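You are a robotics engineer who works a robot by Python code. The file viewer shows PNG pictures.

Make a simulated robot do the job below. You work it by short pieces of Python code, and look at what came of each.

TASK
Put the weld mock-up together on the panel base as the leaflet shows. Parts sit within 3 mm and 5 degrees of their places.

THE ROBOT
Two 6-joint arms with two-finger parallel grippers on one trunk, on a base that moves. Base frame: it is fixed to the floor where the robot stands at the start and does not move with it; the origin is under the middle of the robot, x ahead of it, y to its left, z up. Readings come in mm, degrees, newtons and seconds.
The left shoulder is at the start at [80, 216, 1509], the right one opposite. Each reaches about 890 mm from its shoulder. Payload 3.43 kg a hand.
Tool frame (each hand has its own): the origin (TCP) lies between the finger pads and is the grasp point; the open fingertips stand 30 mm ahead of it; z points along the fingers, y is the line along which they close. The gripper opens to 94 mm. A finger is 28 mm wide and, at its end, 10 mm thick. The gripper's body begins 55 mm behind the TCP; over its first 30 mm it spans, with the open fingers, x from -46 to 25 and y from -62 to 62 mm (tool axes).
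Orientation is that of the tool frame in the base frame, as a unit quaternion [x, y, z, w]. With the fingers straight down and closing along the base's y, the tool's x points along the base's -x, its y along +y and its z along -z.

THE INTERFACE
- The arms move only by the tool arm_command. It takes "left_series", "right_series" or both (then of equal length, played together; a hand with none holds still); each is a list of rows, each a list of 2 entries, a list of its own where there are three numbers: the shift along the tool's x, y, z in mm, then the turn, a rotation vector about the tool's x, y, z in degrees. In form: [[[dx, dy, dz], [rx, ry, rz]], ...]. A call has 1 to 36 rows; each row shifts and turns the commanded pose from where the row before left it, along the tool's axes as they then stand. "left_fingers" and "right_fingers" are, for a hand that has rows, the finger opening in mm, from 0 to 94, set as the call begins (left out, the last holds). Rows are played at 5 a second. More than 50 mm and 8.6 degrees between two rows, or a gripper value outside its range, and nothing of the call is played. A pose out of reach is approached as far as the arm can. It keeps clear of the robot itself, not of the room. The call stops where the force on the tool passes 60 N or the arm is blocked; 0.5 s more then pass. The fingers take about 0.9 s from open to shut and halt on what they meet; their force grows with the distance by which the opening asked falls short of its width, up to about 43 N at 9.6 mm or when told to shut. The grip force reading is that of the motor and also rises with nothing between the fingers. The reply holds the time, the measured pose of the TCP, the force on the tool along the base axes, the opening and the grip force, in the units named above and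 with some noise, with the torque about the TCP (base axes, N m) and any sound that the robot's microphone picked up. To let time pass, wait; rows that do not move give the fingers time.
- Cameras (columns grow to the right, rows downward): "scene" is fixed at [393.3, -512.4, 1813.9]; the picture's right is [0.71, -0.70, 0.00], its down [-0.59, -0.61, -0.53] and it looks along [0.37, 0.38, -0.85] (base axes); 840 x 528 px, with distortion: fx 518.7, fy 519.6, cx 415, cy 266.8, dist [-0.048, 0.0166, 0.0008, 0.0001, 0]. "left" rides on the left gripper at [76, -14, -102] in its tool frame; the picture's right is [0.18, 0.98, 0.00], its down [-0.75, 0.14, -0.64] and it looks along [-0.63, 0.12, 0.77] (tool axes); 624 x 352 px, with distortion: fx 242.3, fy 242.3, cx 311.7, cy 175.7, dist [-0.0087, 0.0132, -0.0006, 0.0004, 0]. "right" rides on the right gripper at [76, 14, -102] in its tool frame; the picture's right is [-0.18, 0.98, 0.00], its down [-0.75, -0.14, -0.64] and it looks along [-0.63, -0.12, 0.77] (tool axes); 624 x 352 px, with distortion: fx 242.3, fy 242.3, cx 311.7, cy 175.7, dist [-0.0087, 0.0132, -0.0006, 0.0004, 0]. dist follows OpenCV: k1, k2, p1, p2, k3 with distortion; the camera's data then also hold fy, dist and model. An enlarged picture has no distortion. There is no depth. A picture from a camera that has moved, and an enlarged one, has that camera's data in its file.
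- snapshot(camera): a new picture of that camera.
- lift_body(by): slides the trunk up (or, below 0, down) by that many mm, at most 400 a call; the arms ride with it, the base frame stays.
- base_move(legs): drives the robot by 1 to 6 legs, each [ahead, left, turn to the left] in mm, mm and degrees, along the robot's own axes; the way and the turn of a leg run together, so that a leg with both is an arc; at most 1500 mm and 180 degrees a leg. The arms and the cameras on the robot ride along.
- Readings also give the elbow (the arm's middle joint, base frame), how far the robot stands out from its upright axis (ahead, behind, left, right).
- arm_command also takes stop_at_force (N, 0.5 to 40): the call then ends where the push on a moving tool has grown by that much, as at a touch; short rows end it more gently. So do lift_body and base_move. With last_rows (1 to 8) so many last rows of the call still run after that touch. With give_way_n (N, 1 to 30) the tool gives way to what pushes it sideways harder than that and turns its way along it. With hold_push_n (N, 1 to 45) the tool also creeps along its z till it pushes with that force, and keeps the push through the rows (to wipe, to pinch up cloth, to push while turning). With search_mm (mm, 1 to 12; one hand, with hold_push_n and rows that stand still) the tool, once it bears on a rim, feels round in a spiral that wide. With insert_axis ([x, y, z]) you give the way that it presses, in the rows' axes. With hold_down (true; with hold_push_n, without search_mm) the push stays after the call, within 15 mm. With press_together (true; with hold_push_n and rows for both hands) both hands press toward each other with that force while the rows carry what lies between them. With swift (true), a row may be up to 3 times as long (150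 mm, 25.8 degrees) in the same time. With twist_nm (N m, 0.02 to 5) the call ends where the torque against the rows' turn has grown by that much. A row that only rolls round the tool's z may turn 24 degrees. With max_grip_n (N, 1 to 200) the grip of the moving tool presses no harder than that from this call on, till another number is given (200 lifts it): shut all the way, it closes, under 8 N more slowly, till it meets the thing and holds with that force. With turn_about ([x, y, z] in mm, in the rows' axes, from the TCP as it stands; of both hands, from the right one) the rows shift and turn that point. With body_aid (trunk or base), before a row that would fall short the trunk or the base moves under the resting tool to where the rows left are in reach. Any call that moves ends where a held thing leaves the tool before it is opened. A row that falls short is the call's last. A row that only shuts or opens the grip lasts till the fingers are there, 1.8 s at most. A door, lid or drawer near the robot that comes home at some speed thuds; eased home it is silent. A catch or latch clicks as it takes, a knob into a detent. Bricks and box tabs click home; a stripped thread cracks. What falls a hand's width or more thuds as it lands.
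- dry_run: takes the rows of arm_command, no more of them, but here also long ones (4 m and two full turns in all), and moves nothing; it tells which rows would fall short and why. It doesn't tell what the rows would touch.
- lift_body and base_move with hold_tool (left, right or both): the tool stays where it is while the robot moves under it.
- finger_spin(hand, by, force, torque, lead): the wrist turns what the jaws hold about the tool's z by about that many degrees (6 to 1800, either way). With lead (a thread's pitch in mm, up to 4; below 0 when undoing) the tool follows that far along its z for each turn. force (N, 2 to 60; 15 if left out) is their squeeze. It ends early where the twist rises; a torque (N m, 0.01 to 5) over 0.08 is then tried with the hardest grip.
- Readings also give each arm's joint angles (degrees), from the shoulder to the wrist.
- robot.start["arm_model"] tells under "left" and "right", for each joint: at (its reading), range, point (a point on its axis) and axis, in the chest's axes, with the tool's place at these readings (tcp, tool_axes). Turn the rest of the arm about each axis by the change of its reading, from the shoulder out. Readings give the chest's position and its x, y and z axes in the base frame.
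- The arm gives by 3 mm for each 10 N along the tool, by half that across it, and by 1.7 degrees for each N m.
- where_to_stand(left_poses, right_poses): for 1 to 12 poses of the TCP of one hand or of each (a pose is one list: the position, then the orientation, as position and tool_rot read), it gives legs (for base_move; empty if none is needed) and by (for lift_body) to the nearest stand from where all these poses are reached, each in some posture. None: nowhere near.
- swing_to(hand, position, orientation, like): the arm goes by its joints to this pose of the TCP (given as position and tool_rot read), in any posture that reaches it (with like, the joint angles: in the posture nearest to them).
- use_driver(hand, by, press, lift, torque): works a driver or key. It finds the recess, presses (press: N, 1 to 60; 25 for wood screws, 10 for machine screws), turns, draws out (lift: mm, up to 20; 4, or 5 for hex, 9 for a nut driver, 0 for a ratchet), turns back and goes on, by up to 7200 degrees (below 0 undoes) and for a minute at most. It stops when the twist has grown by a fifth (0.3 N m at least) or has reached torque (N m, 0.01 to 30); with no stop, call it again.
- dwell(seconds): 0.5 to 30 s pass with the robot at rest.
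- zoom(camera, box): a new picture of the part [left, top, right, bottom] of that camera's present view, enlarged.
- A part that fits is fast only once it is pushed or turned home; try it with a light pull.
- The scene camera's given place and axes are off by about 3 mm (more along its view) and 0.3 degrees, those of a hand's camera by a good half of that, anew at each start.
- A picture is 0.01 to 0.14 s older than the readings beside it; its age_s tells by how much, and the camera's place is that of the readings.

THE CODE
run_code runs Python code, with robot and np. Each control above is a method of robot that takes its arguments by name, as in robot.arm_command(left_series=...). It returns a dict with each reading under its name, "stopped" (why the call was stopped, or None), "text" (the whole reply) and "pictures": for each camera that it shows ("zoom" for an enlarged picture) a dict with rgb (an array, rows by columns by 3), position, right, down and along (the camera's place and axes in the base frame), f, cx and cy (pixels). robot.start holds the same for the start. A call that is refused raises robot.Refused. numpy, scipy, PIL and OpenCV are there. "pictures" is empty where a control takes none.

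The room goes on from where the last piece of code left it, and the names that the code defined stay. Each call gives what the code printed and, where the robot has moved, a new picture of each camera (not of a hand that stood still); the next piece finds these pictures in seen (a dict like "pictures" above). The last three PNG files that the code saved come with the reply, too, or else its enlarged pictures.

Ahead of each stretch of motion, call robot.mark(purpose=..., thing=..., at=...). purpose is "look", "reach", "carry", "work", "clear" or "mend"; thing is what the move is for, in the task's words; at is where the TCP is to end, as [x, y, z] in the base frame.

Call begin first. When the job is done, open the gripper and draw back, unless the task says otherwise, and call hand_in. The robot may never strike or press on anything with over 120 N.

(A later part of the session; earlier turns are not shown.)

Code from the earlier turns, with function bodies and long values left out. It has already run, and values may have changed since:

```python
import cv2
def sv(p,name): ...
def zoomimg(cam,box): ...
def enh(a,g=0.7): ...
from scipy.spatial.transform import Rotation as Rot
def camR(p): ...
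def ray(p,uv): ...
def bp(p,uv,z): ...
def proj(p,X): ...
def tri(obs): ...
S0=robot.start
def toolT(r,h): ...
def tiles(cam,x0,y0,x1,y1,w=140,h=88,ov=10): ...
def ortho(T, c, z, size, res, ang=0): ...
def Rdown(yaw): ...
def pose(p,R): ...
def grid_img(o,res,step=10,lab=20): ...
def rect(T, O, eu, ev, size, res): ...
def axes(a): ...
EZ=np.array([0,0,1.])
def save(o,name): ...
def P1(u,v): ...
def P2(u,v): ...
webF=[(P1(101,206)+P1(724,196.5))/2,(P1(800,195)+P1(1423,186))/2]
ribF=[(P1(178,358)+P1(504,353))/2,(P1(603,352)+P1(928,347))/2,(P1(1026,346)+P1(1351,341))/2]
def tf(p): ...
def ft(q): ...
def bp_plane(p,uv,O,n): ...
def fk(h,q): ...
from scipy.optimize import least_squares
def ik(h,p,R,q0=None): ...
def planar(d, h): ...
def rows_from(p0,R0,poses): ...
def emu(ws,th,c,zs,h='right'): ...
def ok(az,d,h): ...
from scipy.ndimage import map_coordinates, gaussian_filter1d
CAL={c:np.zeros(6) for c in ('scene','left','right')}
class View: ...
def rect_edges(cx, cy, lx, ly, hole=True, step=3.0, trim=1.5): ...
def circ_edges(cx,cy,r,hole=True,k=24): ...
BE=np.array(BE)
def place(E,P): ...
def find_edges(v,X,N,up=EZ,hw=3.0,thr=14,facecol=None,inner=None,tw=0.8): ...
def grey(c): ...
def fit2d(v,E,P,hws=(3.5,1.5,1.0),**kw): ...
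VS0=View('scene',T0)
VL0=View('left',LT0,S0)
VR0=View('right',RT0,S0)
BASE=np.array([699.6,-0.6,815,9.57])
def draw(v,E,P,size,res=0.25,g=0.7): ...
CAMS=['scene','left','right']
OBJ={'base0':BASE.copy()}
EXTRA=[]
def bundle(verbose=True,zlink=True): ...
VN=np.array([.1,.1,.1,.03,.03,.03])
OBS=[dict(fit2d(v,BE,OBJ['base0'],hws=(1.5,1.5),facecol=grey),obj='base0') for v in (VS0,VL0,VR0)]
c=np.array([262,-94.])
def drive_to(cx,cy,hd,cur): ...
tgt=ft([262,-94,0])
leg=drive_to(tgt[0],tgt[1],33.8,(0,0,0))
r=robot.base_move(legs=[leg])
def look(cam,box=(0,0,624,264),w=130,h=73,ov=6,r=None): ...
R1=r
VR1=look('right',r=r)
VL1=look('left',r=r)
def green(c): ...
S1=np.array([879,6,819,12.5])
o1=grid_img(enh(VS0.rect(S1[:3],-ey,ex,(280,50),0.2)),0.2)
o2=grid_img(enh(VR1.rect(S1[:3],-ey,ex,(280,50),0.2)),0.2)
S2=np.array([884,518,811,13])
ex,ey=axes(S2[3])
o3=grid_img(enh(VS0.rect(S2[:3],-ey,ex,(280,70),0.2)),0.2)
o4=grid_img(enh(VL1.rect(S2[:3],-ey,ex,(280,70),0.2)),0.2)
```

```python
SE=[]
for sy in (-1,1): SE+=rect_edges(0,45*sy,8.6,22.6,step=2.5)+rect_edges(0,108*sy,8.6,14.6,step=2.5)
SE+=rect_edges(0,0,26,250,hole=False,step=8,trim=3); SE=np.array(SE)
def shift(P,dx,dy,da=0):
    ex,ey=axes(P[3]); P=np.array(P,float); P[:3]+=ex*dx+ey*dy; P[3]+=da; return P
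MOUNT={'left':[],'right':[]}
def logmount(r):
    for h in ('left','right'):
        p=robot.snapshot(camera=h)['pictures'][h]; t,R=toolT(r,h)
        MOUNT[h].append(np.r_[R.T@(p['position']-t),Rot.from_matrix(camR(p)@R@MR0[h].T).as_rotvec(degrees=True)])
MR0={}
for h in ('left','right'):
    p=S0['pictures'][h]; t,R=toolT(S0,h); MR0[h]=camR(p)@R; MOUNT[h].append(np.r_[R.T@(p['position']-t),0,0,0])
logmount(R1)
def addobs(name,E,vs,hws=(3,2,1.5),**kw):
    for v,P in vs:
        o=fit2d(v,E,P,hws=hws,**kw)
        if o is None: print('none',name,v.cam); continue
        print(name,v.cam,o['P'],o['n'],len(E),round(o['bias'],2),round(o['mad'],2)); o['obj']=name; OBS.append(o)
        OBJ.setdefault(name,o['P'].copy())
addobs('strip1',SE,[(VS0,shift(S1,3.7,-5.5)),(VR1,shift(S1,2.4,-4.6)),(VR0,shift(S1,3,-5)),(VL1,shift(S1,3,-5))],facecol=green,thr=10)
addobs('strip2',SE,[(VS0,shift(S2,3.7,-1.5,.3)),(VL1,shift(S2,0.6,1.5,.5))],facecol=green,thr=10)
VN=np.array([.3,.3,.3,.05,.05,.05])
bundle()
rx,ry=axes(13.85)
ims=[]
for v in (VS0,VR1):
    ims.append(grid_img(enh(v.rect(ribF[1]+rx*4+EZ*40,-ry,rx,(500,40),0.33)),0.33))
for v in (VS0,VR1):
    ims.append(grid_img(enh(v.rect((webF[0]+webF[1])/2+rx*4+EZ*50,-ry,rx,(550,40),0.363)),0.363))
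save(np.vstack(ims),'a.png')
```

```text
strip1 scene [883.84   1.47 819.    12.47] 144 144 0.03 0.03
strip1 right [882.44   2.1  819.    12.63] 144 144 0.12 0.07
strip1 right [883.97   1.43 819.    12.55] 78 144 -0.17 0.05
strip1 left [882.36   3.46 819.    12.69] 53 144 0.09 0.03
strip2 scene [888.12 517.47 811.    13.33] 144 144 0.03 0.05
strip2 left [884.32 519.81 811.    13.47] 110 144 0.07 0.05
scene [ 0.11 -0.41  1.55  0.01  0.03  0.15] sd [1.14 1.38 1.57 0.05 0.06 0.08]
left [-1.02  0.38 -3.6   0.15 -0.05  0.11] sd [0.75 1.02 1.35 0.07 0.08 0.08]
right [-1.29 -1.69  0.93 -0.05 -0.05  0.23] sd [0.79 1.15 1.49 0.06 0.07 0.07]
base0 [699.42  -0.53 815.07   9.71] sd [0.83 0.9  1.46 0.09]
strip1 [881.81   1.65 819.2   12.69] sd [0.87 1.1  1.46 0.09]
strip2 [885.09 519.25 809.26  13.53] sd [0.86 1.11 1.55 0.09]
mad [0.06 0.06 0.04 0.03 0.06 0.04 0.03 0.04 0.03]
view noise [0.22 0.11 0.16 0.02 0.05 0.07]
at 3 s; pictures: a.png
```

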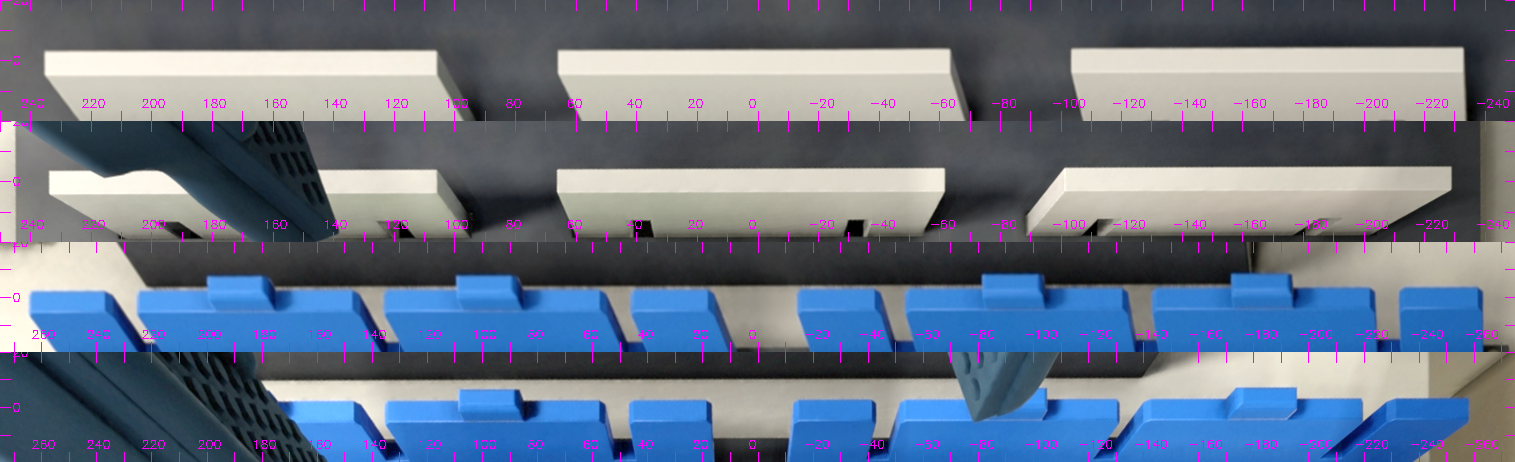

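```python
RE=np.array(rect_edges(0,0,8,130,hole=False,step=2.5,trim=2)); RE=RE[(np.abs(RE[:,3])>0)|(np.arange(len(RE))%3==0)]
def white(c): return c.mean()>110 and (c.max()-c.min())<0.2*c.mean()
def blue(c): return c[2]>1.8*c[0] and c[2]>60
rib0=[np.r_[ribF[i][:2]+rx[:2]*5.8+ry[:2]*0.5,856,13.95] for i in range(3)]
for i in range(3):
    addobs('rib%d'%i,RE,[(VS0,rib0[i]),(VR1,rib0[i])],hws=(3,2,1.5),facecol=white,thr=8,inner=1.8)
bundle()
ims=[]
for v in (VS0,VR1):
    ims.append(draw(v,RE,OBJ['rib2'],(160,30),0.12))
for v in (VS0,VR1):
    ims.append(grid_img(enh(v.rect(webF[1]+rx*5.8+EZ*46+ry*60,-ry,rx,(160,30),0.12)),0.12))
save(np.vstack(ims),'a.png')
z1=zoomimg('right',[250,105,354,164]); save(enh(z1['rgb'],0.5),'b.png')
```

```text
rib0 scene [931.65  68.42 856.    13.94] 38 38 -0.03 0.02
rib0 right [931.43  67.81 856.    14.04] 23 38 0.1 0.02
rib1 scene [972.74 -96.66 856.    14.04] 38 38 -0.04 0.03
rib1 right [972.58 -96.83 856.    14.03] 38 38 0.09 0.01
rib2 scene [1014.05 -261.68  856.     13.99] 38 38 -0.05 0.01
rib2 right [1013.72 -261.49  856.     14.01] 30 38 0.06 0.02
scene [ 0.36 -0.58  1.76  0.03  0.03  0.13] sd [1.13 1.36 1.54 0.05 0.06 0.08]
left [-1.14  0.28 -3.33  0.15 -0.05  0.1 ] sd [0.74 1.02 1.34 0.07 0.08 0.08]
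right [-1.24 -1.54  0.77 -0.07 -0.01  0.25] sd [0.79 1.14 1.49 0.05 0.07 0.07]
base0 [699.51  -0.6  814.81   9.7 ] sd [0.82 0.89 1.45 0.09]
rib0 [931.54  67.97 856.1   13.95] sd [0.81 1.16 1.48 0.09]
rib1 [972.71 -96.89 855.84  14.  ] sd [0.95 1.2  1.47 0.09]
rib2 [1013.58 -262.04  856.44   13.97] sd [1.15 1.26 1.49 0.09]
strip1 [881.91   1.53 818.89  12.68] sd [0.86 1.09 1.46 0.09]
strip2 [885.29 519.13 808.93  13.51] sd [0.83 1.1  1.54 0.09]
mad [0.06 0.06 0.04 0.04 0.07 0.04 0.03 0.04 0.03 0.02 0.04 0.03 0.01 0.02 0.02]
view noise [0.26 0.17 0.25 0.02 0.05 0.05]
at 3 s; pictures: a.png, b.png
```

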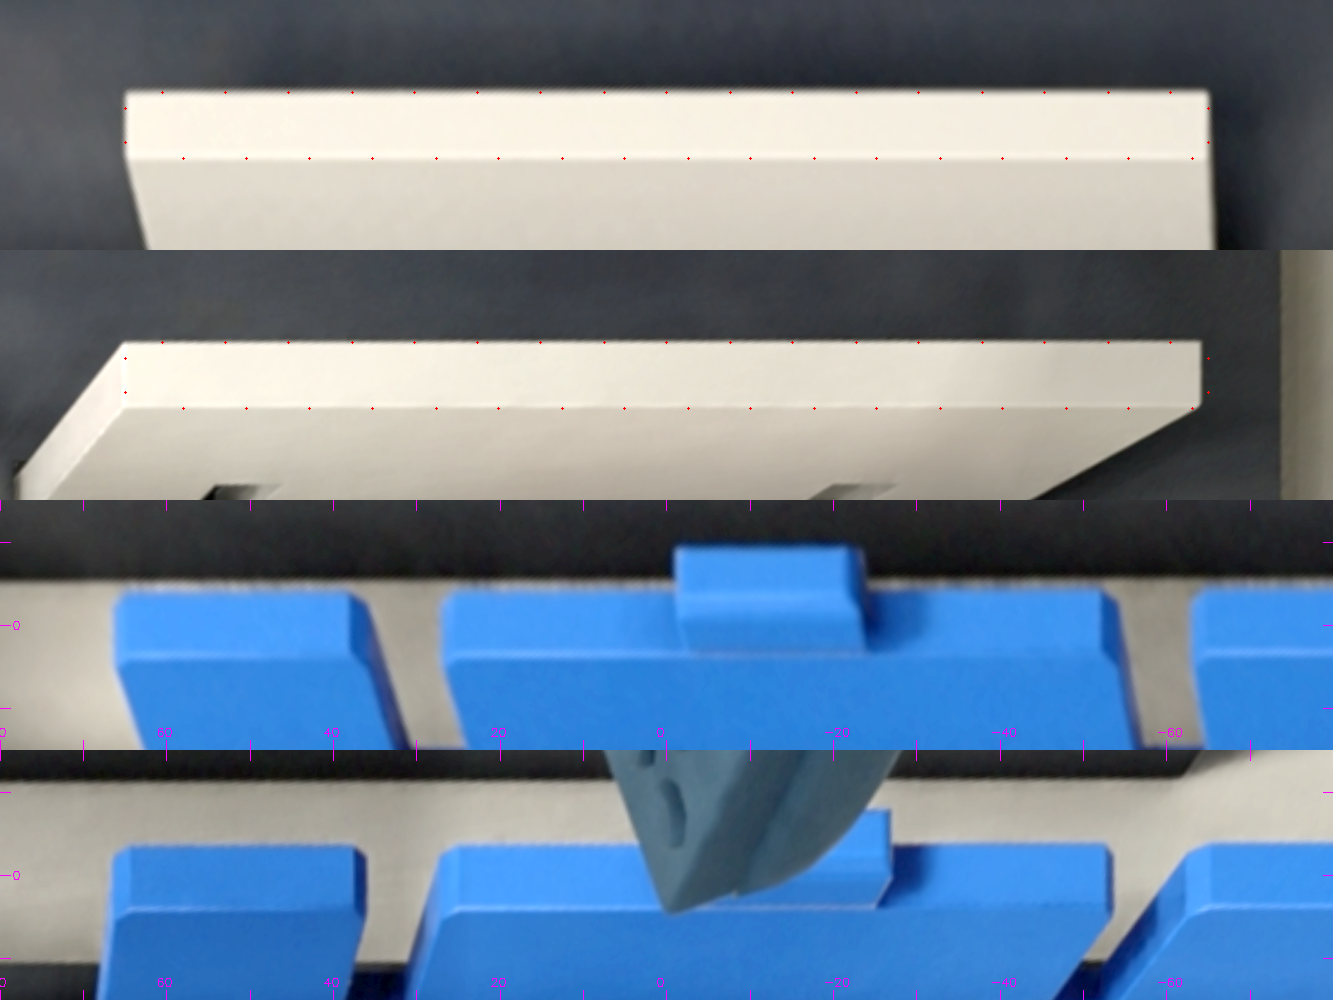

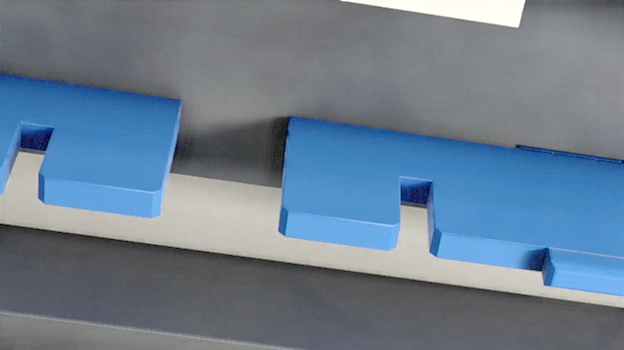

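```python
from scipy.spatial.transform import Slerp
LAST={'r':R1}
LOG=[]
def yawof(R): return np.degrees(np.arctan2(-R[0,1],R[1,1]))
def cur(h='right'):
    p=robot.snapshot(camera=h)['pictures'][h]; M=np.mean(MOUNT[h],0)
    Rm=Rot.from_rotvec(M[3:],degrees=True).as_matrix()@MR0[h]
    R=camR(p).T@Rm
    return np.array(p['position'])-R@M[:3],R
def tilt(R): return np.degrees(R[:2,2])
def path(p0,R0,wps,vmax=45,wmax=8.2,acc=14,v0=6,v1=4):
    # wps: (position, rotation or None (interpolated), corner radius)
    P=[np.array(p0,float)]+[np.array(w[0],float) for w in wps]; Rs=[R0]+[w[1] for w in wps]; rad=[0]+[w[2] if len(w)>2 else 0 for w in wps]
    L=np.array([max(np.linalg.norm(b-a),1e-3) for a,b in zip(P[:-1],P[1:])]); S=np.r_[0,np.cumsum(L)]
    s=np.linspace(0,S[-1],1500); X=np.stack([np.interp(s,S,[p[k] for p in P]) for k in range(3)],1)
    for i in range(1,len(P)-1):
        ra=min(rad[i],L[i-1]*(0.5 if rad[i-1]>0 else 1)); rb=min(rad[i],L[i]*(0.5 if rad[i+1]>0 and i+1<len(P)-1 else 1))
        if rad[i]<=0: continue
        m=(s>=S[i]-ra)&(s<=S[i]+rb); u=((s[m]-S[i]+ra)/(ra+rb))[:,None]
        A=P[i]+(P[i-1]-P[i])*ra/L[i-1]; B=P[i]+(P[i+1]-P[i])*rb/L[i]
        X[m]=(1-u)**2*A+2*u*(1-u)*P[i]+u*u*B
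    k=[i for i in range(len(P)) if Rs[i] is not None]
    Q=Slerp(S[k],Rot.from_matrix([Rs[i] for i in k]))(np.clip(s,0,S[k][-1]))
    dl=np.maximum(np.linalg.norm(np.diff(X,axis=0),axis=1),(Q[:-1].inv()*Q[1:]).magnitude()*180/np.pi*vmax/wmax)+1e-9
    l=np.r_[0,np.cumsum(dl)]
    # speed profile with slowing in tight corners
    T=np.diff(X,axis=0); T/=np.linalg.norm(T,axis=1)[:,None]+1e-12
    kap=gaussian_filter1d(np.r_[0,np.linalg.norm(np.diff(T,axis=0),axis=1)/dl[1:],0],5)
    v=np.clip(np.sqrt(1.6*acc/(kap+1e-9)),8,vmax); v=np.minimum(v,vmax); v[0]=min(v0,vmax); v[-1]=min(v1,vmax)
    for i in range(1,len(v)): v[i]=min(v[i],np.sqrt(v[i-1]**2+2*acc*dl[i-1]))
    for i in range(len(v)-2,-1,-1): v[i]=min(v[i],np.sqrt(v[i+1]**2+2*acc*dl[i]))
    t=np.r_[0,np.cumsum(dl/((v[1:]+v[:-1])/2))]; n=max(1,int(np.ceil(t[-1])))
    f=np.interp(np.arange(1,n+1)*t[-1]/n,t,np.arange(len(s)))
    Xo=np.stack([np.interp(f,np.arange(len(s)),X[:,j]) for j in range(3)],1); Qo=Slerp(np.arange(len(s)),Q)(np.clip(f,0,len(s)-1))
    return list(zip(Xo,Qo.as_matrix()))
def rep(r,h='right',tgt=None):
    LAST['r']=r; LOG.append(r); logmount(r); p,R=cur(h)
    s='t=%.1f stop=%s p=%s yaw=%.2f tilt=%s F=%s Tq=%s open=%.1f grip=%.1f'%(r['time'],r['stopped'],p,yawof(R),tilt(R),np.array(r[h+'_wrist_force']),np.array(r[h+'_torque']),r[h+'_opening'],r[h+'_gripper_force'])
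    if tgt is not None: s+=' err=%s %s'%(p-tgt[0],Rot.from_matrix(R@tgt[1].T).as_rotvec(degrees=True))
    print(s)
    for ln in r['text'].split('\n'):
        if not any(ln.startswith(k) for k in ('time','left_','right_','trunk travel','robot x','stands','chest')): print('   |',ln)
    return r
ZR0=[[0,0,0],[0,0,0]]
def go(wps,h='right',fingers=None,check=True,still=0,pk={},start=None,**kw):
    p0,R0=start or cur(h); P=path(p0,R0,wps,**pk); rows=rows_from(p0,R0,P)+[ZR0]*still
    assert len(rows)<=36,len(rows)
    if check:
        tx=robot.dry_run(**{h+'_series':rows})['text']
        assert 'every row is in reach' in tx,tx
    a={h+'_series':rows}; a.update(kw)
    if fingers is not None: a[h+'_fingers']=fingers
    print(len(rows),'rows',end=' ')
    return rep(robot.arm_command(**a),h,P[-1])
def mark(purpose,thing,at): robot.mark(purpose=purpose,thing=thing,at=[round(float(v),1) for v in at])
WEB=[np.r_[(webF[0]+rx*5.7+ry*0.7)[:2],866,13.97],np.r_[(webF[1]+rx*5.8+ry*1.2)[:2],866,13.97]]
print(WEB, cur())
g=WEB[0][:3]+[0,0,2]; Rg=Rdown(WEB[0][3]+90)
mark('reach','blue web',g)
r=go([(g+[0,0,144],Rg)],fingers=36)
print(r['right_joint angles'],r['chest position'])
```

```text
[array([998.49,  52.47, 866.  ,  13.97]), array([1065.55, -218.49,  866.  ,   13.97])] (array([ 909.84,  -91.91, 1074.67]), array([[-0.83, -0.55,  0.  ],
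       [-0.55,  0.83,  0.  ],
       [-0.  , -0.  , -1.  ]]))
12 rows t=6.0 stop=None p=[ 999.96   53.99 1011.53] yaw=104.06 tilt=[-0.09 -0.26] F=[ 0.  -0.4  0.3] Tq=[-0.04  0.   -0.03] open=35.8 grip=0.1 err=[ 1.48  1.52 -0.47] [-0.26  0.09  0.09]
   | right joints allow a turn about the tool's z of: [250.0, -90.0]
[11.3, 40.8, 0.0, 48.5, -0.2, -89.5, -81.7] [277.1, -31.0, 1508.7]
at 6 s; pictures: scene, right
```

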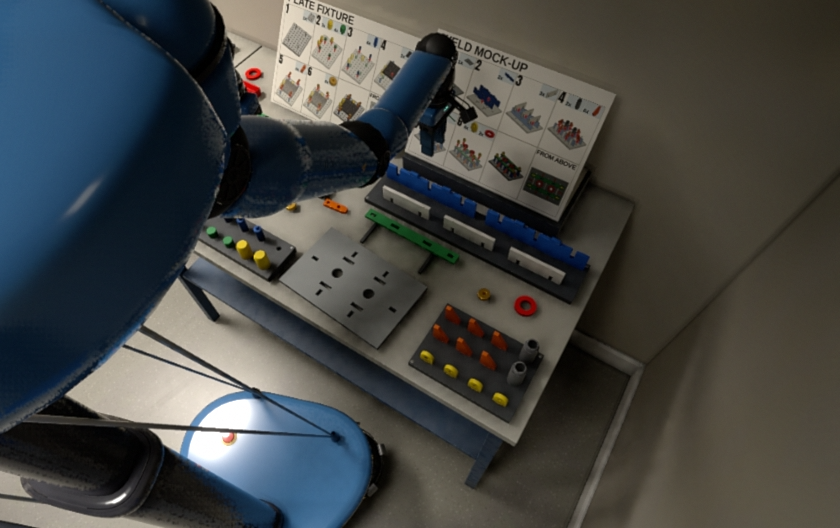

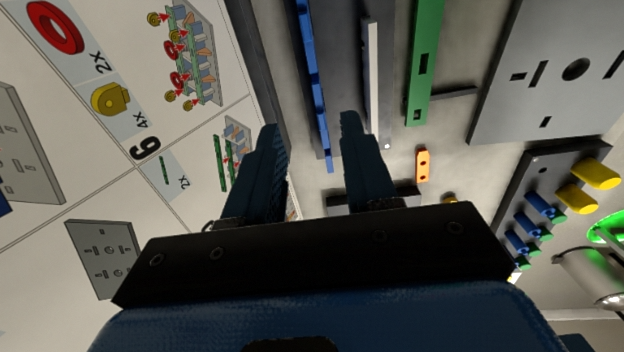

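```python
print(np.array(MOUNT['left'])); print(np.array(MOUNT['right'])); print(cur('left')[0], VL1.p0, robot.snapshot(camera='left')['pictures']['left']['position'])
VR2=look('right',box=(250,0,624,200),r=r)
addobs('base0',BE,[(VR2,OBJ['base0'])],facecol=grey)
addobs('strip1',SE,[(VR2,OBJ['strip1'])],facecol=green,thr=10)
addobs('rib0',RE,[(VR2,OBJ['rib0'])],facecol=white,thr=8,inner=1.8)
bundle()
# a close look at the leaflet, which happens to be in view
zz=zoomimg('right',[100,0,250,130]); save(enh(zz['rgb']),'b.png')
ims=[]
for v in (VS0,VR1,VR2):
    ims.append(grid_img(enh(v.rect(WEB[0][:3],-ry,rx,(270,30),0.18)),0.18))
save(np.vstack(ims),'a.png')
```

```text
[[  76.89  -14.1  -102.65    0.      0.      0.  ]
 [  76.53  -12.89 -103.6     0.06    0.1     0.02]
 [  75.7   -13.44 -101.5    -0.01   -0.01    0.04]]
[[  75.6    14.69 -104.53    0.      0.      0.  ]
 [  76.03   14.77 -104.31   -0.17   -0.04    0.12]
 [  73.69   14.98 -102.37   -0.21   -0.05    0.2 ]]
[ 692.66  300.23 1048.68] [ 634.1  247.  1153.6] [ 636.7  246.6 1151.3]
base0 right [700.61   0.79 814.81   9.76] 97 228 0.08 0.06
strip1 right [882.71   3.28 818.89  12.75] 75 144 0.2 0.03
rib0 right [933.7   65.19 856.1   14.06] 32 38 0.13 0.01
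scene [ 0.04 -0.39  2.22 -0.    0.07  0.19] sd [0.9  1.04 1.26 0.04 0.05 0.05]
left [-0.22  0.18 -3.5   0.17 -0.08  0.14] sd [0.49 0.96 1.12 0.06 0.06 0.06]
right [-0.16 -1.78  0.21 -0.05 -0.01  0.25] sd [0.31 0.96 1.16 0.04 0.05 0.05]
base0 [699.06   0.3  814.94   9.74] sd [0.31 0.34 1.4  0.06]
rib0 [931.2   69.46 855.8   14.  ] sd [0.3  0.46 1.41 0.07]
rib1 [972.29 -95.68 855.99  14.04] sd [0.36 0.5  1.42 0.07]
rib2 [1013.15 -260.79  856.8    14.02] sd [0.5  0.55 1.44 0.07]
strip1 [881.41   2.71 819.03  12.73] sd [0.31 0.42 1.4  0.06]
strip2 [884.25 520.22 809.25  13.56] sd [0.6  0.47 1.47 0.06]
mad [0.06 0.06 0.05 0.04 0.07 0.04 0.03 0.04 0.03 0.02 0.04 0.03 0.02 0.02 0.02 0.03 0.02 0.02]
view noise [0.28 0.28 0.24 0.03 0.03 0.07]
at 6 s; pictures: b.png, a.png
```

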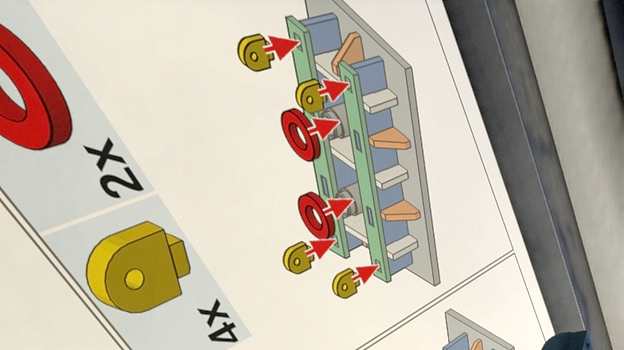

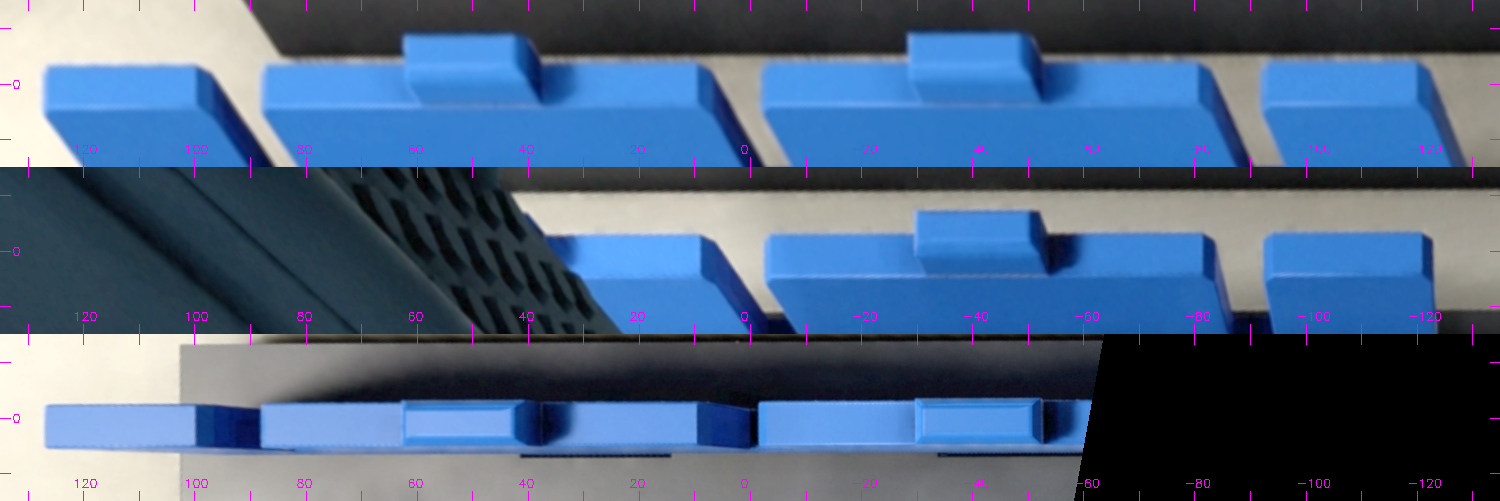

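```python
print(r['text'])
def fkw(r,h):
    p,R,_=fk(h,r[h+'_joint angles']); C=np.array(r['chest axes']).T
    return np.array(r['chest position'])+C@p, C@R
for rr in (S0,R1,r):
    for h in ('left','right'):
        t,R=toolT(rr,h); p,Rk=fkw(rr,h); print(h,t,p,p-t,Rot.from_matrix(Rk@R.T).as_rotvec(degrees=True))
print({k:(v.tolist() if hasattr(v,'tolist') else v) for k,v in r['pictures']['right'].items() if k!='rgb'})
for i in range(2):
    p=robot.snapshot(camera='right')['pictures']['right']; print(p['position'],p['along'].tolist(),p['age_s'])
print(robot.snapshot(camera='right')['text'])
```

```text
time: 6.0
left_position: [692.2, 299.8, 1049.8]
left_tool_rot: [-0.29, 0.957, 0.0, 0.0]
left_wrist_force: [0.2, 0.2, -0.3]
left_torque: [-0.01, 0.0, 0.0]
left_opening: 93.9
left_gripper_force: 0.1
left_joint angles: [-20.7, 21.7, 0.0, 87.5, 0.0, -109.3, 20.7]
left_elbow: [389.1, 230.2, 1184.0]
right_position: [1000.5, 52.8, 1013.0]
right_tool_rot: [0.788, -0.616, 0.0, 0.002]
right_wrist_force: [0.0, -0.4, 0.3]
right_torque: [-0.04, 0.0, -0.03]
right_opening: 35.8
right_gripper_force: 0.1
right_joint angles: [11.3, 40.8, 0.0, 48.5, -0.2, -89.5, -81.7]
right_elbow: [705.9, -65.3, 1260.7]
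right joints allow a turn about the tool's z of: [250.0, -90.0]
trunk travel left (down, up): [-840.0, 0.0]
robot x, y, heading: [272.9, -31.3, 33.6]
stands out: [704.0, 371.0, 362.0, 425.0]
chest position: [277.1, -31.0, 1508.7]
chest axes: [[0.8329, 0.5535, -0.0003], [-0.5535, 0.8329, 0.0], [0.0003, 0.0001, 1.0]]
left [ 531.2   45.5 1049.5] [ 530.05   45.48 1050.9 ] [-1.15 -0.02  1.4 ] [-0.    0.11 -0.  ]
right [ 495.8 -401.3 1074.5] [ 497.11 -401.4  1075.83] [ 1.31 -0.1   1.33] [ 0.03 -0.19 -0.01]
left [ 690.6  300.2 1050. ] [ 689.62  299.39 1051.68] [-0.98 -0.81  1.68] [ 0.01  0.03 -0.1 ]
right [ 910.2  -91.8 1074.9] [ 909.65  -90.96 1076.68] [-0.55  0.84  1.78] [-0.02  0.05  0.01]
left [ 692.2  299.8 1049.8] [ 692.08  299.96 1050.3 ] [-0.12  0.16  0.5 ] [-0.03  0.1  -0.11]
right [1000.5   52.8 1013. ] [1000.78   53.54 1012.85] [ 0.28  0.74 -0.15] [-0.08 -0.03  0.03]
Traceback (most recent call last):
  File "code24", line 9, in <module>
    print({k:(v.tolist() if hasattr(v,'tolist') else v) for k,v in r['pictures']['right'].items() if k!='rgb'})
                                                                   ~~~~~~~~~~~~~^^^^^^^^^
KeyError: 'right'
at 6 s; pictures: none, as the robot has not moved
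```

```python
def camrow(h):
    p=robot.snapshot(camera=h)['pictures'][h]; return p
pl=camrow('left'); print(Rot.from_matrix(camR(pl).T@VL1.R0).as_rotvec(degrees=True))
np.set_printoptions(precision=3)
for i in range(3):
    d=robot.dwell(seconds=0.5); logmount(d)
    for h in ('left','right'):
        p=camrow(h); print(h,d[h+'_position'],d[h+'_tool_rot'],p['position'],Rot.from_matrix(camR(p).T@(VR2.R0 if h=='right' else VL1.R0)).as_rotvec(degrees=True),d[h+'_elbow'])
    print(d['chest position'],d['chest axes'][2],d['robot x, y, heading'])
print(VR2.p0)
np.set_printoptions(precision=2)
```

```text
[0.   0.09 0.09]
left [692.2, 299.8, 1049.9] [-0.29, 0.957, 0.0, 0.0] [ 636.7  246.5 1151.3] [0.001 0.094 0.086] [389.1, 230.2, 1184.0]
right [1000.3, 52.7, 1013.1] [0.787, -0.617, 0.0, 0.002] [1003.7  -22.2 1115.7] [ 0.017 -0.03  -0.08 ] [705.9, -65.3, 1260.7]
[277.0, -31.0, 1508.7] [0.0002, 0.0001, 1.0] [272.9, -31.3, 33.6]
left [692.2, 299.8, 1049.9] [-0.29, 0.957, 0.0, 0.0] [ 636.8  246.6 1151.3] [-0.001  0.096  0.086] [389.1, 230.2, 1184.0]
right [1000.3, 52.7, 1013.1] [0.787, -0.617, 0.0, 0.002] [1003.7  -22.2 1115.6] [ 0.017 -0.029 -0.098] [705.9, -65.3, 1260.7]
[277.1, -31.0, 1508.7] [0.0003, 0.0001, 1.0] [272.9, -31.3, 33.6]
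left [692.2, 299.9, 1049.9] [-0.29, 0.957, 0.0, 0.0] [ 636.8  246.6 1151.3] [-0.004  0.097  0.084] [389.1, 230.2, 1184.0]
right [1000.4, 52.7, 1013.1] [0.787, -0.617, 0.0, 0.002] [1003.7  -22.2 1115.6] [ 0.015 -0.029 -0.098] [705.9, -65.3, 1260.7]
[277.1, -31.0, 1508.7] [0.0003, 0.0001, 1.0] [272.9, -31.3, 33.6]
[1004.   -22.  1115.6]
at 7 s; pictures: scene
```

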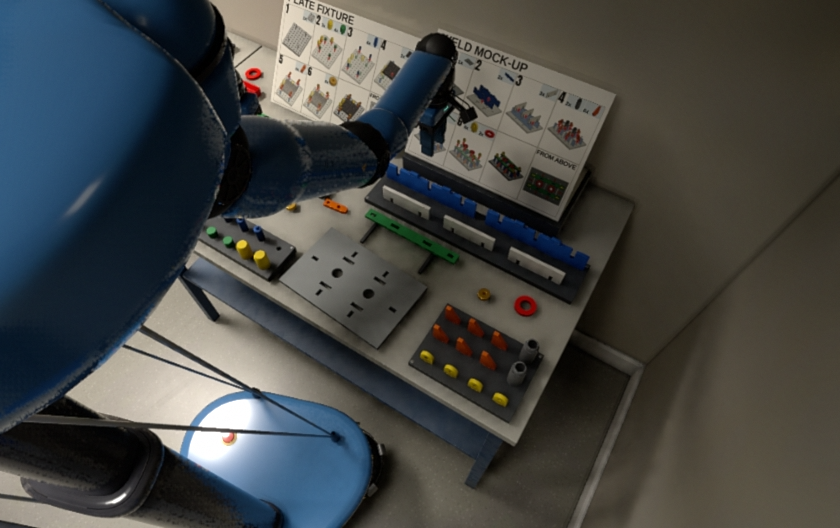

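```python
VR2=look('right',box=(250,0,624,200),r=d)
OBS=[o for o in OBS if not (o['v'].r is r)]
addobs('base0',BE,[(VR2,OBJ['base0'])],facecol=grey)
addobs('strip1',SE,[(VR2,OBJ['strip1'])],facecol=green,thr=10)
addobs('rib0',RE,[(VR2,OBJ['rib0'])],facecol=white,thr=8,inner=1.8)
def nview(v,c,half,px=600):
    # patch round normalised coordinates c
    p,R=v.pose(); O=p+(np.r_[c,1]*100)@R
    return v.rect(O,R[0],-R[1],(200*half,200*half),200*half/px)
NOM={'right':(np.array([76,14,-102.]),None),'left':(np.array([76,-14,-102.]),None)}
def ncoord(h,X):
    c=MR0[h]@(np.array(X)-NOM[h][0]); return c[:2]/c[2]
ims=[];CEN=[]
for v,w in ((VR1,94.1),(VR2,35.8)):
    row=[]
    for s in (-1,1):
        c=ncoord('right',[0,s*w/2,27]); CEN.append(c)
        o=enh(nview(v,c,0.125),0.5).copy()
        for X in ([14,s*w/2,30],[-14,s*w/2,30]):
            uv=(ncoord('right',X)-c)*2400+300; cv2.circle(o,(int(uv[0]),int(uv[1])),3,(255,0,0),-1)
        row.append(o)
    ims.append(np.hstack(row))
save(np.vstack(ims),'a.png')
```

```text
base0 right [699.45   0.38 814.94   9.76] 97 228 0.09 0.05
strip1 right [881.63   2.84 819.03  12.75] 75 144 0.2 0.03
rib0 right [931.3   69.75 855.8   14.05] 34 38 0.12 0.01
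at 7 s; pictures: a.png
```

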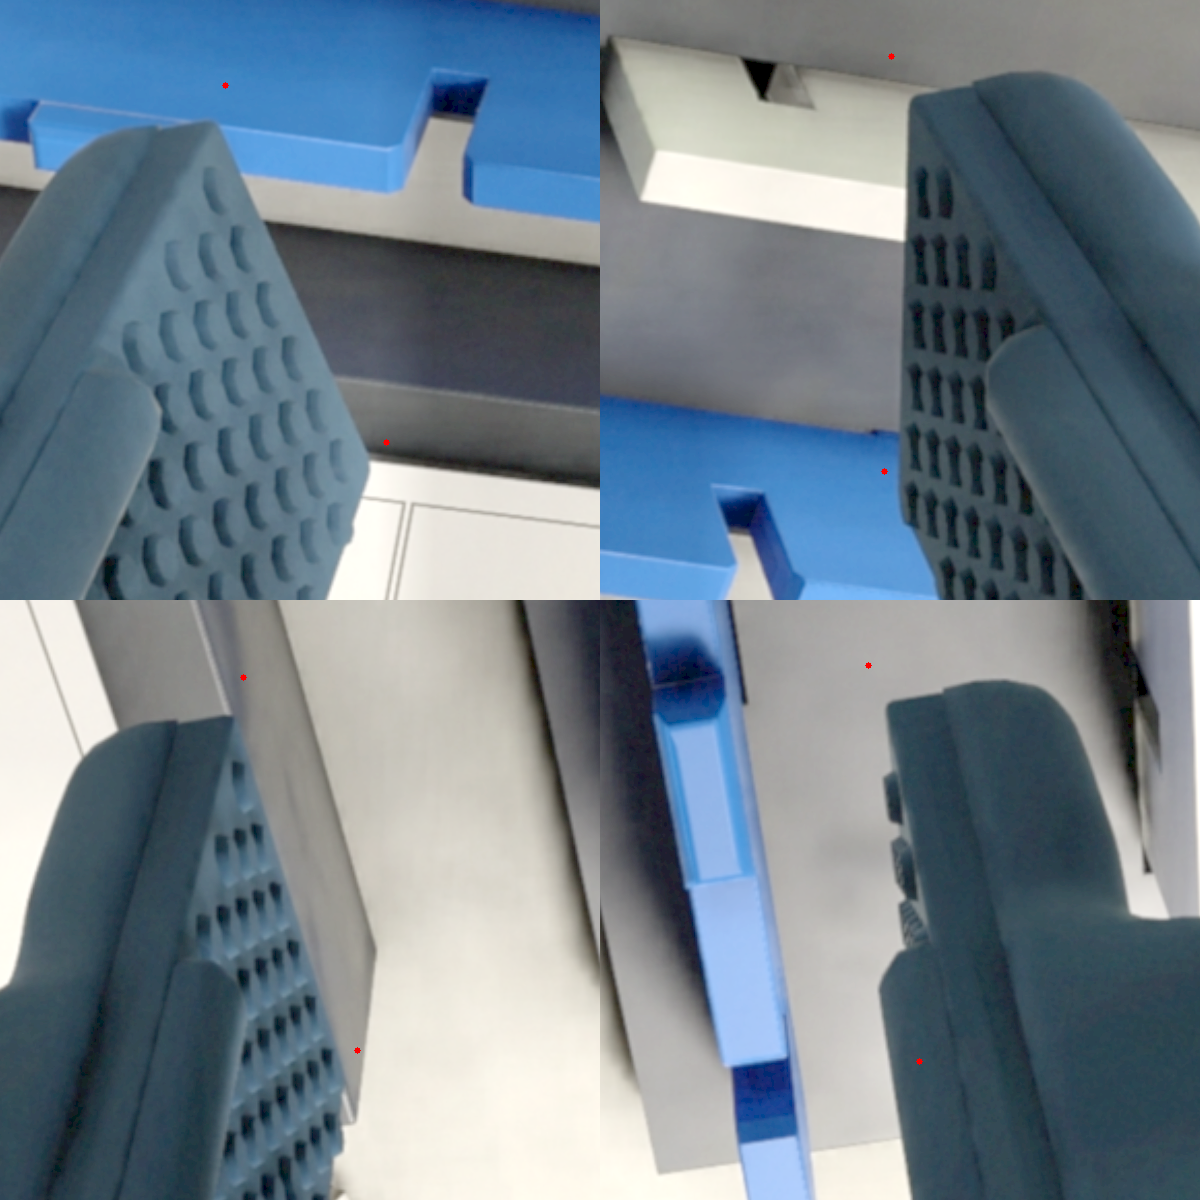

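```python
np.set_printoptions(precision=3)
def nc(i,uv): return CEN[i]+(np.array(uv)-300)/2400
fo=[(0,-1,94.1,0,(216,120)),(0,-1,94.1,1,(371,466)),(1,1,94.1,0,(311,96)),(1,1,94.1,1,(302,520)),(2,-1,35.8,0,(232,116)),(3,1,35.8,0,(288,102)),(2,-1,35.8,1,(344,521))]
Mg=np.mean(MOUNT['right'],0); print(np.array(MOUNT['right']))
def ffun(x,Rm,fo):
    c=x[:3]; hw,e=x[3],x[4]; out=[]
    for i,s,w,far,uv in fo:
        X=np.array([-hw if far else hw,s*(w/2+e),30]); cc=Rm@(X-c); out+=list((cc[:2]/cc[2]-nc(i,uv))*2400)
    return np.array(out)
Rm=Rot.from_rotvec(CAL['right'][3:],degrees=True).as_matrix()@Rot.from_rotvec(Mg[3:],degrees=True).as_matrix()@MR0['right']
s=least_squares(ffun,[76,14,-102,13,1],args=(Rm,fo)); print(s.x,s.fun)
print('given+cal',Mg[:3]+MR0['right'].T@CAL['right'][:3])
s2=least_squares(lambda x:ffun(x[:5],Rot.from_rotvec(x[5:],degrees=True).as_matrix()@Rm,fo),[76,14,-102,13,1,0,0,0]); print(s2.x,s2.fun)
np.set_printoptions(precision=2)
```

```text
[[  75.6     14.691 -104.53     0.       0.       0.   ]
 [  76.033   14.773 -104.309   -0.171   -0.042    0.117]
 [  73.685   14.982 -102.372   -0.207   -0.054    0.202]
 [  73.8     14.897 -102.372   -0.191   -0.083    0.284]
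 [  73.8     14.897 -102.272   -0.191   -0.072    0.269]
 [  73.776   14.994 -102.272   -0.193   -0.072    0.269]]
[  77.935   14.214 -101.138   14.519    1.098] [ -3.947  -1.307   4.916  18.715   1.356   2.742  -2.312   2.983  -2.72   -1.118   1.863   1.537   1.242 -23.819]
given+cal [  75.683   14.942 -101.713]
[  72.369   15.554 -104.009   14.217    1.125   -2.224    0.781    0.387] [  0.1    -2.239   2.355  18.9    -0.811   2.544   2.075   3.975  -2.413  -1.511   0.133   1.364  -1.096 -23.141]
at 7 s; pictures: none, as the robot has not moved
```

```python
np.set_printoptions(precision=3)
fo=fo[:-1]
s=least_squares(ffun,[76,14,-102,13,1],args=(Rm,fo)); print(s.x,s.fun)
s2=least_squares(lambda x:np.r_[ffun(x[:5],Rot.from_rotvec(x[5:],degrees=True).as_matrix()@Rm,fo),x[5:]*5],[76,14,-102,13,1,0,0,0]); print(s2.x,s2.fun)
VN=np.array([1,1,1,.1,.1,.1]); bundle()
np.set_printoptions(precision=2)
```

```text
[  77.37    14.133 -100.943   14.065    0.945] [-1.88  -1.908  2.42   8.479  0.954  2.533 -2.334 -8.391  0.176 -1.865  0.703  1.461]
[  76.819   15.539 -101.067   14.028    0.969   -0.118    0.488    0.279] [-1.285 -4.087  2.518  5.637  1.428  4.449 -0.747 -5.889 -1.3   -2.532 -0.44   2.338 -0.589  2.439  1.396]
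scene [-1.223 -0.322  2.163 -0.     0.012  0.113] sd [1.275 1.19  1.439 0.04  0.06  0.084]
left [-0.028  0.48  -3.081  0.132 -0.036  0.073] sd [0.915 1.119 1.369 0.084 0.093 0.096]
right [-0.027 -1.752  0.267 -0.059  0.024  0.183] sd [0.732 1.106 1.379 0.067 0.083 0.088]
base0 [699.045   0.529 814.875   9.669] sd [0.74  0.754 1.477 0.098]
rib0 [931.339  69.348 855.701  13.914] sd [0.742 0.922 1.482 0.101]
rib1 [972.193 -95.853 855.874  13.954] sd [0.776 0.974 1.494 0.103]
rib2 [1012.813 -261.055  856.675   13.928] sd [0.916 1.028 1.515 0.104]
strip1 [881.436   2.659 818.95   12.636] sd [0.743 0.876 1.479 0.099]
strip2 [885.094 520.136 809.161  13.47 ] sd [1.12  0.901 1.553 0.1  ]
mad [0.057 0.056 0.041 0.032 0.07  0.041 0.027 0.039 0.031 0.024 0.043 0.031 0.016 0.018 0.016 0.028 0.02  0.017]
view noise [0.459 0.738 0.71  0.05  0.067 0.091]
at 7 s; pictures: none, as the robot has not moved
```

```python
FM={'right':np.array([77.37,14.13,-100.94]),'left':np.array([76,-14,-102.])}
RM={'right':Rm.copy(),'left':MR0['left'].copy()}
def vpose(v):
    p,Rc=v.pose(); R=Rc.T@RM[v.cam]; return p-R@FM[v.cam],R
def cur(h='right'):
    p=robot.snapshot(camera=h)['pictures'][h]; v=View.__new__(View); v.cam=h; v.p0=np.array(p['position'],float); v.R0=camR(p)
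    return vpose(v)
WE=[]
for sy in (-1,1):
    for y in list(np.arange(9,31,3.))+list(np.arange(62,82,3.))+list(np.arange(99,122,3.)):
        WE+=[(4,sy*y,-1,0),(-4,sy*y,1,0)]
    for y,n in ((6.3,1),(83.7,-1),(96.3,1),(123,-1)):
        for x in (-2,0,2): WE.append((x,sy*y,0,sy*n))
WE=np.array(WE)
ims=[]
for v in (VS0,VR1,VR2):
    o=fit2d(v,WE,shift(WEB[0],-0.6,1.8),hws=(2,1.5,1),facecol=blue,thr=5,inner=1.6); print(o['P'],o['n'],o['bias'],o['mad'])
    m=np.abs(o['E'][:,3])>0; print([(e[1],round(x,2)) for e,x in zip(o['E'][m],o['res'][m]) if e[0]==0])
    ims.append(draw(v,WE,o['P'],(270,24),0.18))
save(np.vstack(ims),'a.png'); print(cur())
```

```text
[997.51  55.63 866.    13.92] 115 -0.11717600002933559 0.08049754527480471
[(np.float64(-6.3), np.float64(-0.47)), (np.float64(-83.7), np.float64(-0.31)), (np.float64(-96.3), np.float64(-0.5)), (np.float64(-123.0), np.float64(-0.4)), (np.float64(6.3), np.float64(-0.18)), (np.float64(83.7), np.float64(-0.45)), (np.float64(96.3), np.float64(-0.0)), (np.float64(123.0), np.float64(-0.44))]
[997.13  54.45 866.    13.95] 76 0.022906039832740935 0.02467673786141654
[(np.float64(-6.3), np.float64(-0.35)), (np.float64(-83.7), np.float64(-0.02)), (np.float64(-96.3), np.float64(-0.02)), (np.float64(-123.0), np.float64(-0.19)), (np.float64(6.3), np.float64(0.37))]
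[996.61  55.52 866.    13.96] 77 0.08198282303845103 0.03469148609527531
[(np.float64(-6.3), np.float64(0.02)), (np.float64(6.3), np.float64(-0.19)), (np.float64(83.7), np.float64(-0.65)), (np.float64(96.3), np.float64(0.04)), (np.float64(123.0), np.float64(-0.66))]
(array([ 998.84,   54.74, 1013.04]), array([[ 0.24, -0.97, -0.  ],
       [-0.97, -0.24, -0.  ],
       [ 0.  ,  0.  , -1.  ]]))
at 7 s; pictures: a.png
```

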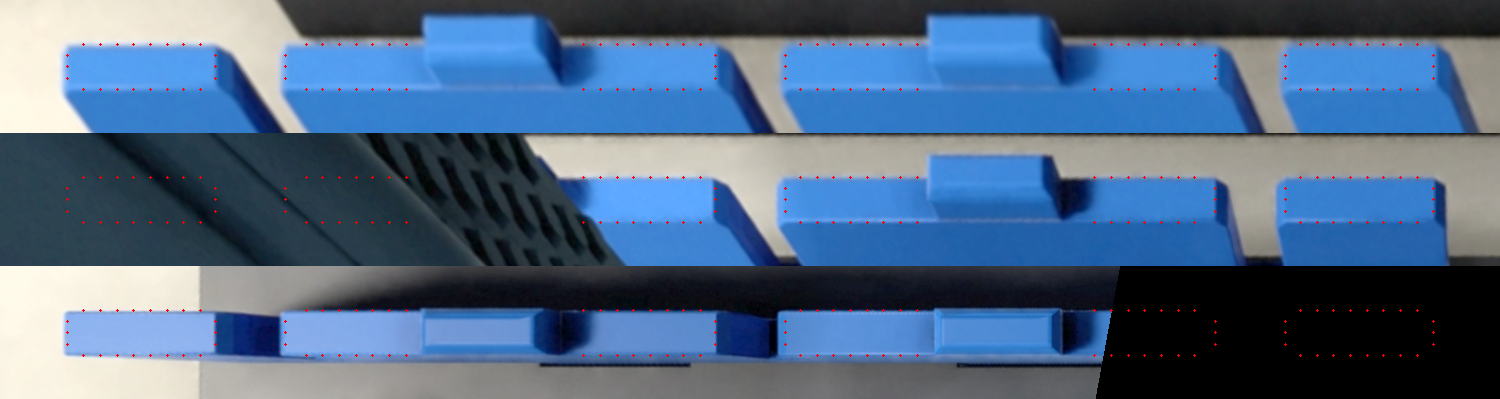

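```python
for a,b in ((6.3,5.9),(83.7,84.1),(96.3,95.9),(123,123.4)):
    m=(np.abs(np.abs(WE[:,1])-a)<1e-6)&(np.abs(WE[:,3])>0); WE[m,1]=np.sign(WE[m,1])*b
WEB[0]=np.array([996.7,55.4,866,13.95])
r=rep(robot.lift_body(by=-144))
print(r['right_position'],r['chest position'],r['chest axes'][2],r['left_position'],r['right_joint angles'])
```

```text
t=9.8 stop=None p=[999.1   54.35 870.22] yaw=103.84 tilt=[-0.11 -0.16] F=[0.6 0.1 0.6] Tq=[-0.01  0.   -0.03] open=35.8 grip=0.0
[1000.1, 53.8, 868.8] [275.0, -30.4, 1365.0] [0.0, 0.0, 1.0] [692.1, 300.4, 907.6] [11.3, 40.8, 0.0, 48.7, -0.2, -89.5, -81.6]
at 10 s; pictures: scene, right, left
```

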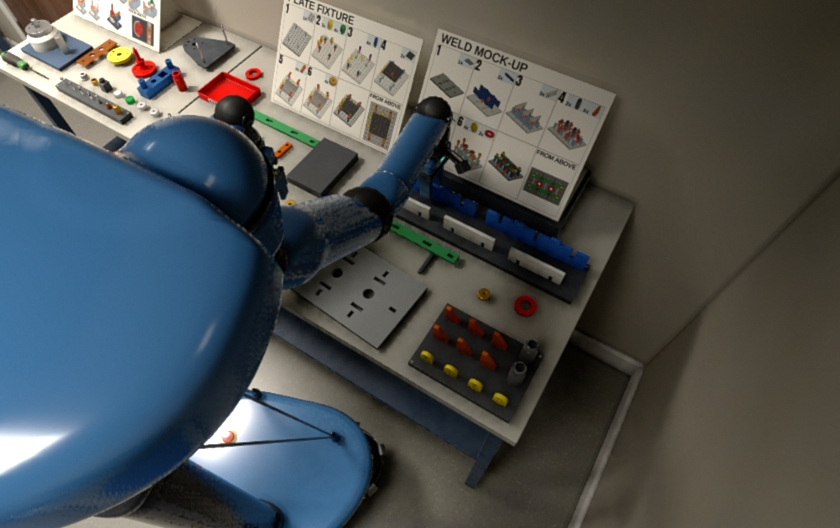

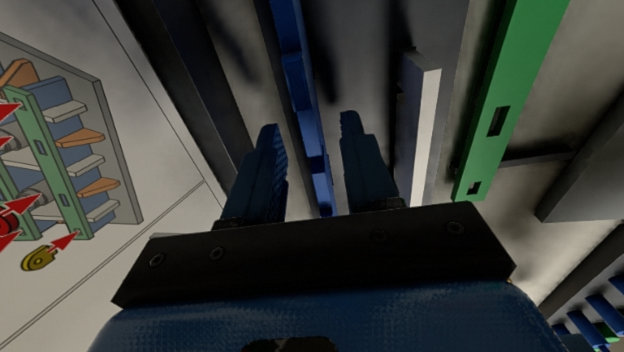

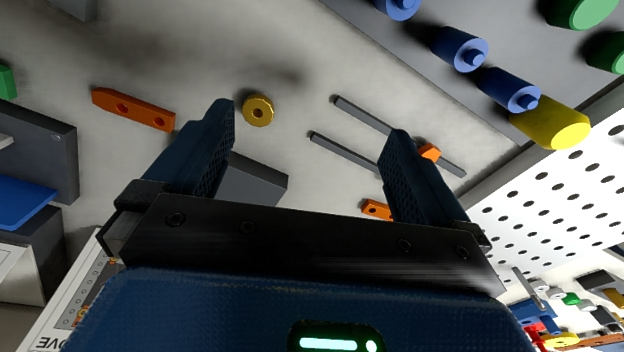

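```python
V=look('right',box=(200,0,624,230),r=r)
o=fit2d(V,WE,WEB[0],hws=(2,1.5,1),facecol=blue,thr=5,inner=1.6); print(o['P'],o['n'],o['bias'],o['mad'])
m=np.abs(o['E'][:,3])>0; print([(float(e[1]),float(round(x,2))) for e,x in zip(o['E'][m],o['res'][m]) if e[0]==0])
save(draw(V,WE,o['P'],(270,50),0.18),'a.png'); print(cur()[0],yawof(cur()[1]))
for nm,E,kw in (('base0',BE,dict(facecol=grey)),('strip1',SE,dict(facecol=green,thr=10)),('rib0',RE,dict(facecol=white,thr=8,inner=1.8))):
    oo=fit2d(V,E,OBJ[nm],hws=(2,1.5),**kw)
    if oo: print(nm,oo['P']-OBJ[nm],oo['n'],oo['mad'])
```

```text
[996.91  55.37 866.    14.16] 45 0.38073974342476313 0.08415911757621564
[(-5.9, 0.07), (5.9, 0.08)]
[999.1   54.35 870.22] 103.84233309397132
strip1 [ 0.01 -0.13  0.    0.15] 77 0.012910663986163834
rib0 [ 0.02 -0.18  0.    0.07] 26 0.026367581753243302
at 10 s; pictures: a.png
```

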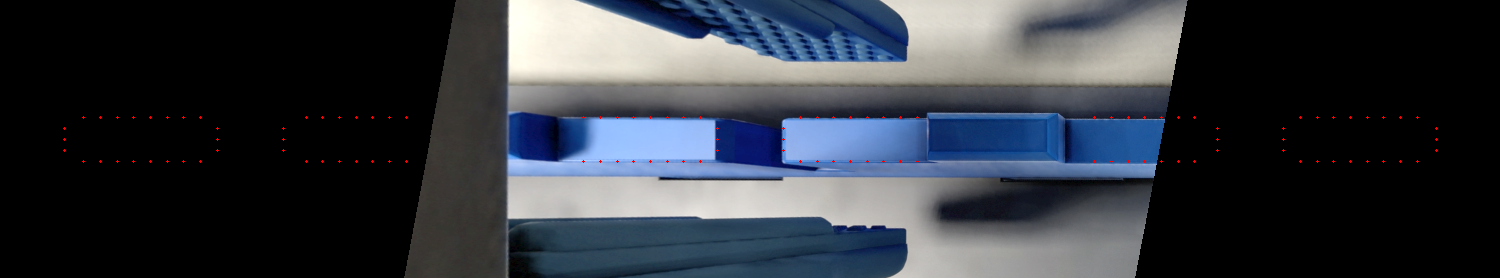

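```python
def step(p,R,h='right',fingers=None,n=1,still=0,**kw):
    p0,R0=cur(h); dR=Rot.from_matrix(R0.T@R).as_rotvec()
    P=[(p0+(np.array(p)-p0)*k/n,R0@Rot.from_rotvec(dR*k/n).as_matrix()) for k in range(1,n+1)]
    a={h+'_series':rows_from(p0,R0,P)+[ZR0]*still}; a.update(kw)
    if fingers is not None: a[h+'_fingers']=fingers
    return rep(robot.arm_command(**a),h,(np.array(p),R))
g=np.array([996.8,55.4,868]); Rg=Rdown(104.08)
r=step(g,Rg,fingers=0,still=4)
```

```text
t=10.8 stop=None p=[996.53  53.75 868.12] yaw=103.79 tilt=[0.25 0.23] F=[0.9 0.  0.5] Tq=[0.01 0.03 0.01] open=11.7 grip=43.1 err=[-0.27 -1.65  0.12] [ 0.23 -0.25 -0.29]
   | right joints allow a turn about the tool's z of: [250.0, -90.0]
at 11 s; pictures: scene, right
```

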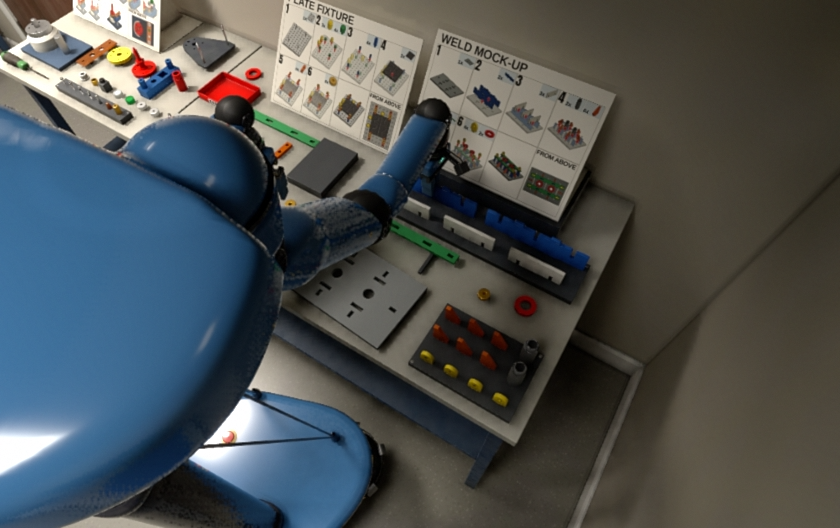

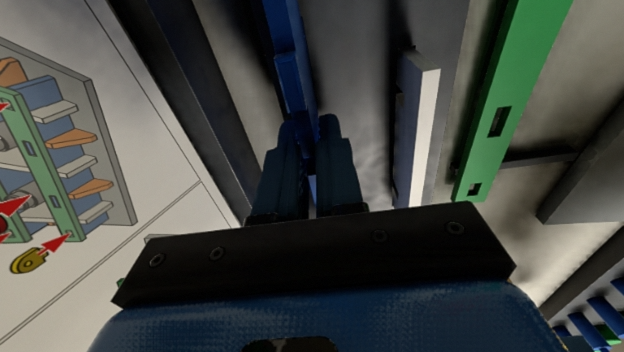

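```python
V=look('right',box=(200,0,624,230),r=r)
o=fit2d(V,WE,WEB[0],hws=(2,1.5,1),facecol=blue,thr=5,inner=1.6); print(o['P'],o['n'],o['bias'],o['mad'])
print(cur()[0],yawof(cur()[1]),tilt(cur()[1]),r['right_position'],r['right_joint angles'])
for nm,E,kw in (('strip1',SE,dict(facecol=green,thr=10)),('rib0',RE,dict(facecol=white,thr=8,inner=1.8))):
    oo=fit2d(V,E,OBJ[nm],hws=(2,1.5),**kw)
    if oo: print(nm,oo['P']-OBJ[nm],oo['n'],oo['mad'])
save(enh(nview(V,ncoord('right',[0,0,20]),0.3,1000),0.5),'a.png')
zz=zoomimg('scene',[380,130,520,218]); save(enh(zz['rgb'],0.5),'b.png')
```

```text
[996.11  54.64 866.    14.22] 14 -0.008806984483391461 0.015363069651098394
[996.53  53.75 868.12] 103.78993323505269 [0.25 0.23] [997.5, 54.9, 867.3] [11.3, 39.9, 0.0, 49.9, 0.0, -89.4, -81.6]
strip1 [-0.71 -1.21  0.    0.11] 74 0.013199492178292624
rib0 [-0.66 -1.31  0.    0.07] 26 0.007750768515521242
at 11 s; pictures: a.png, b.png
```

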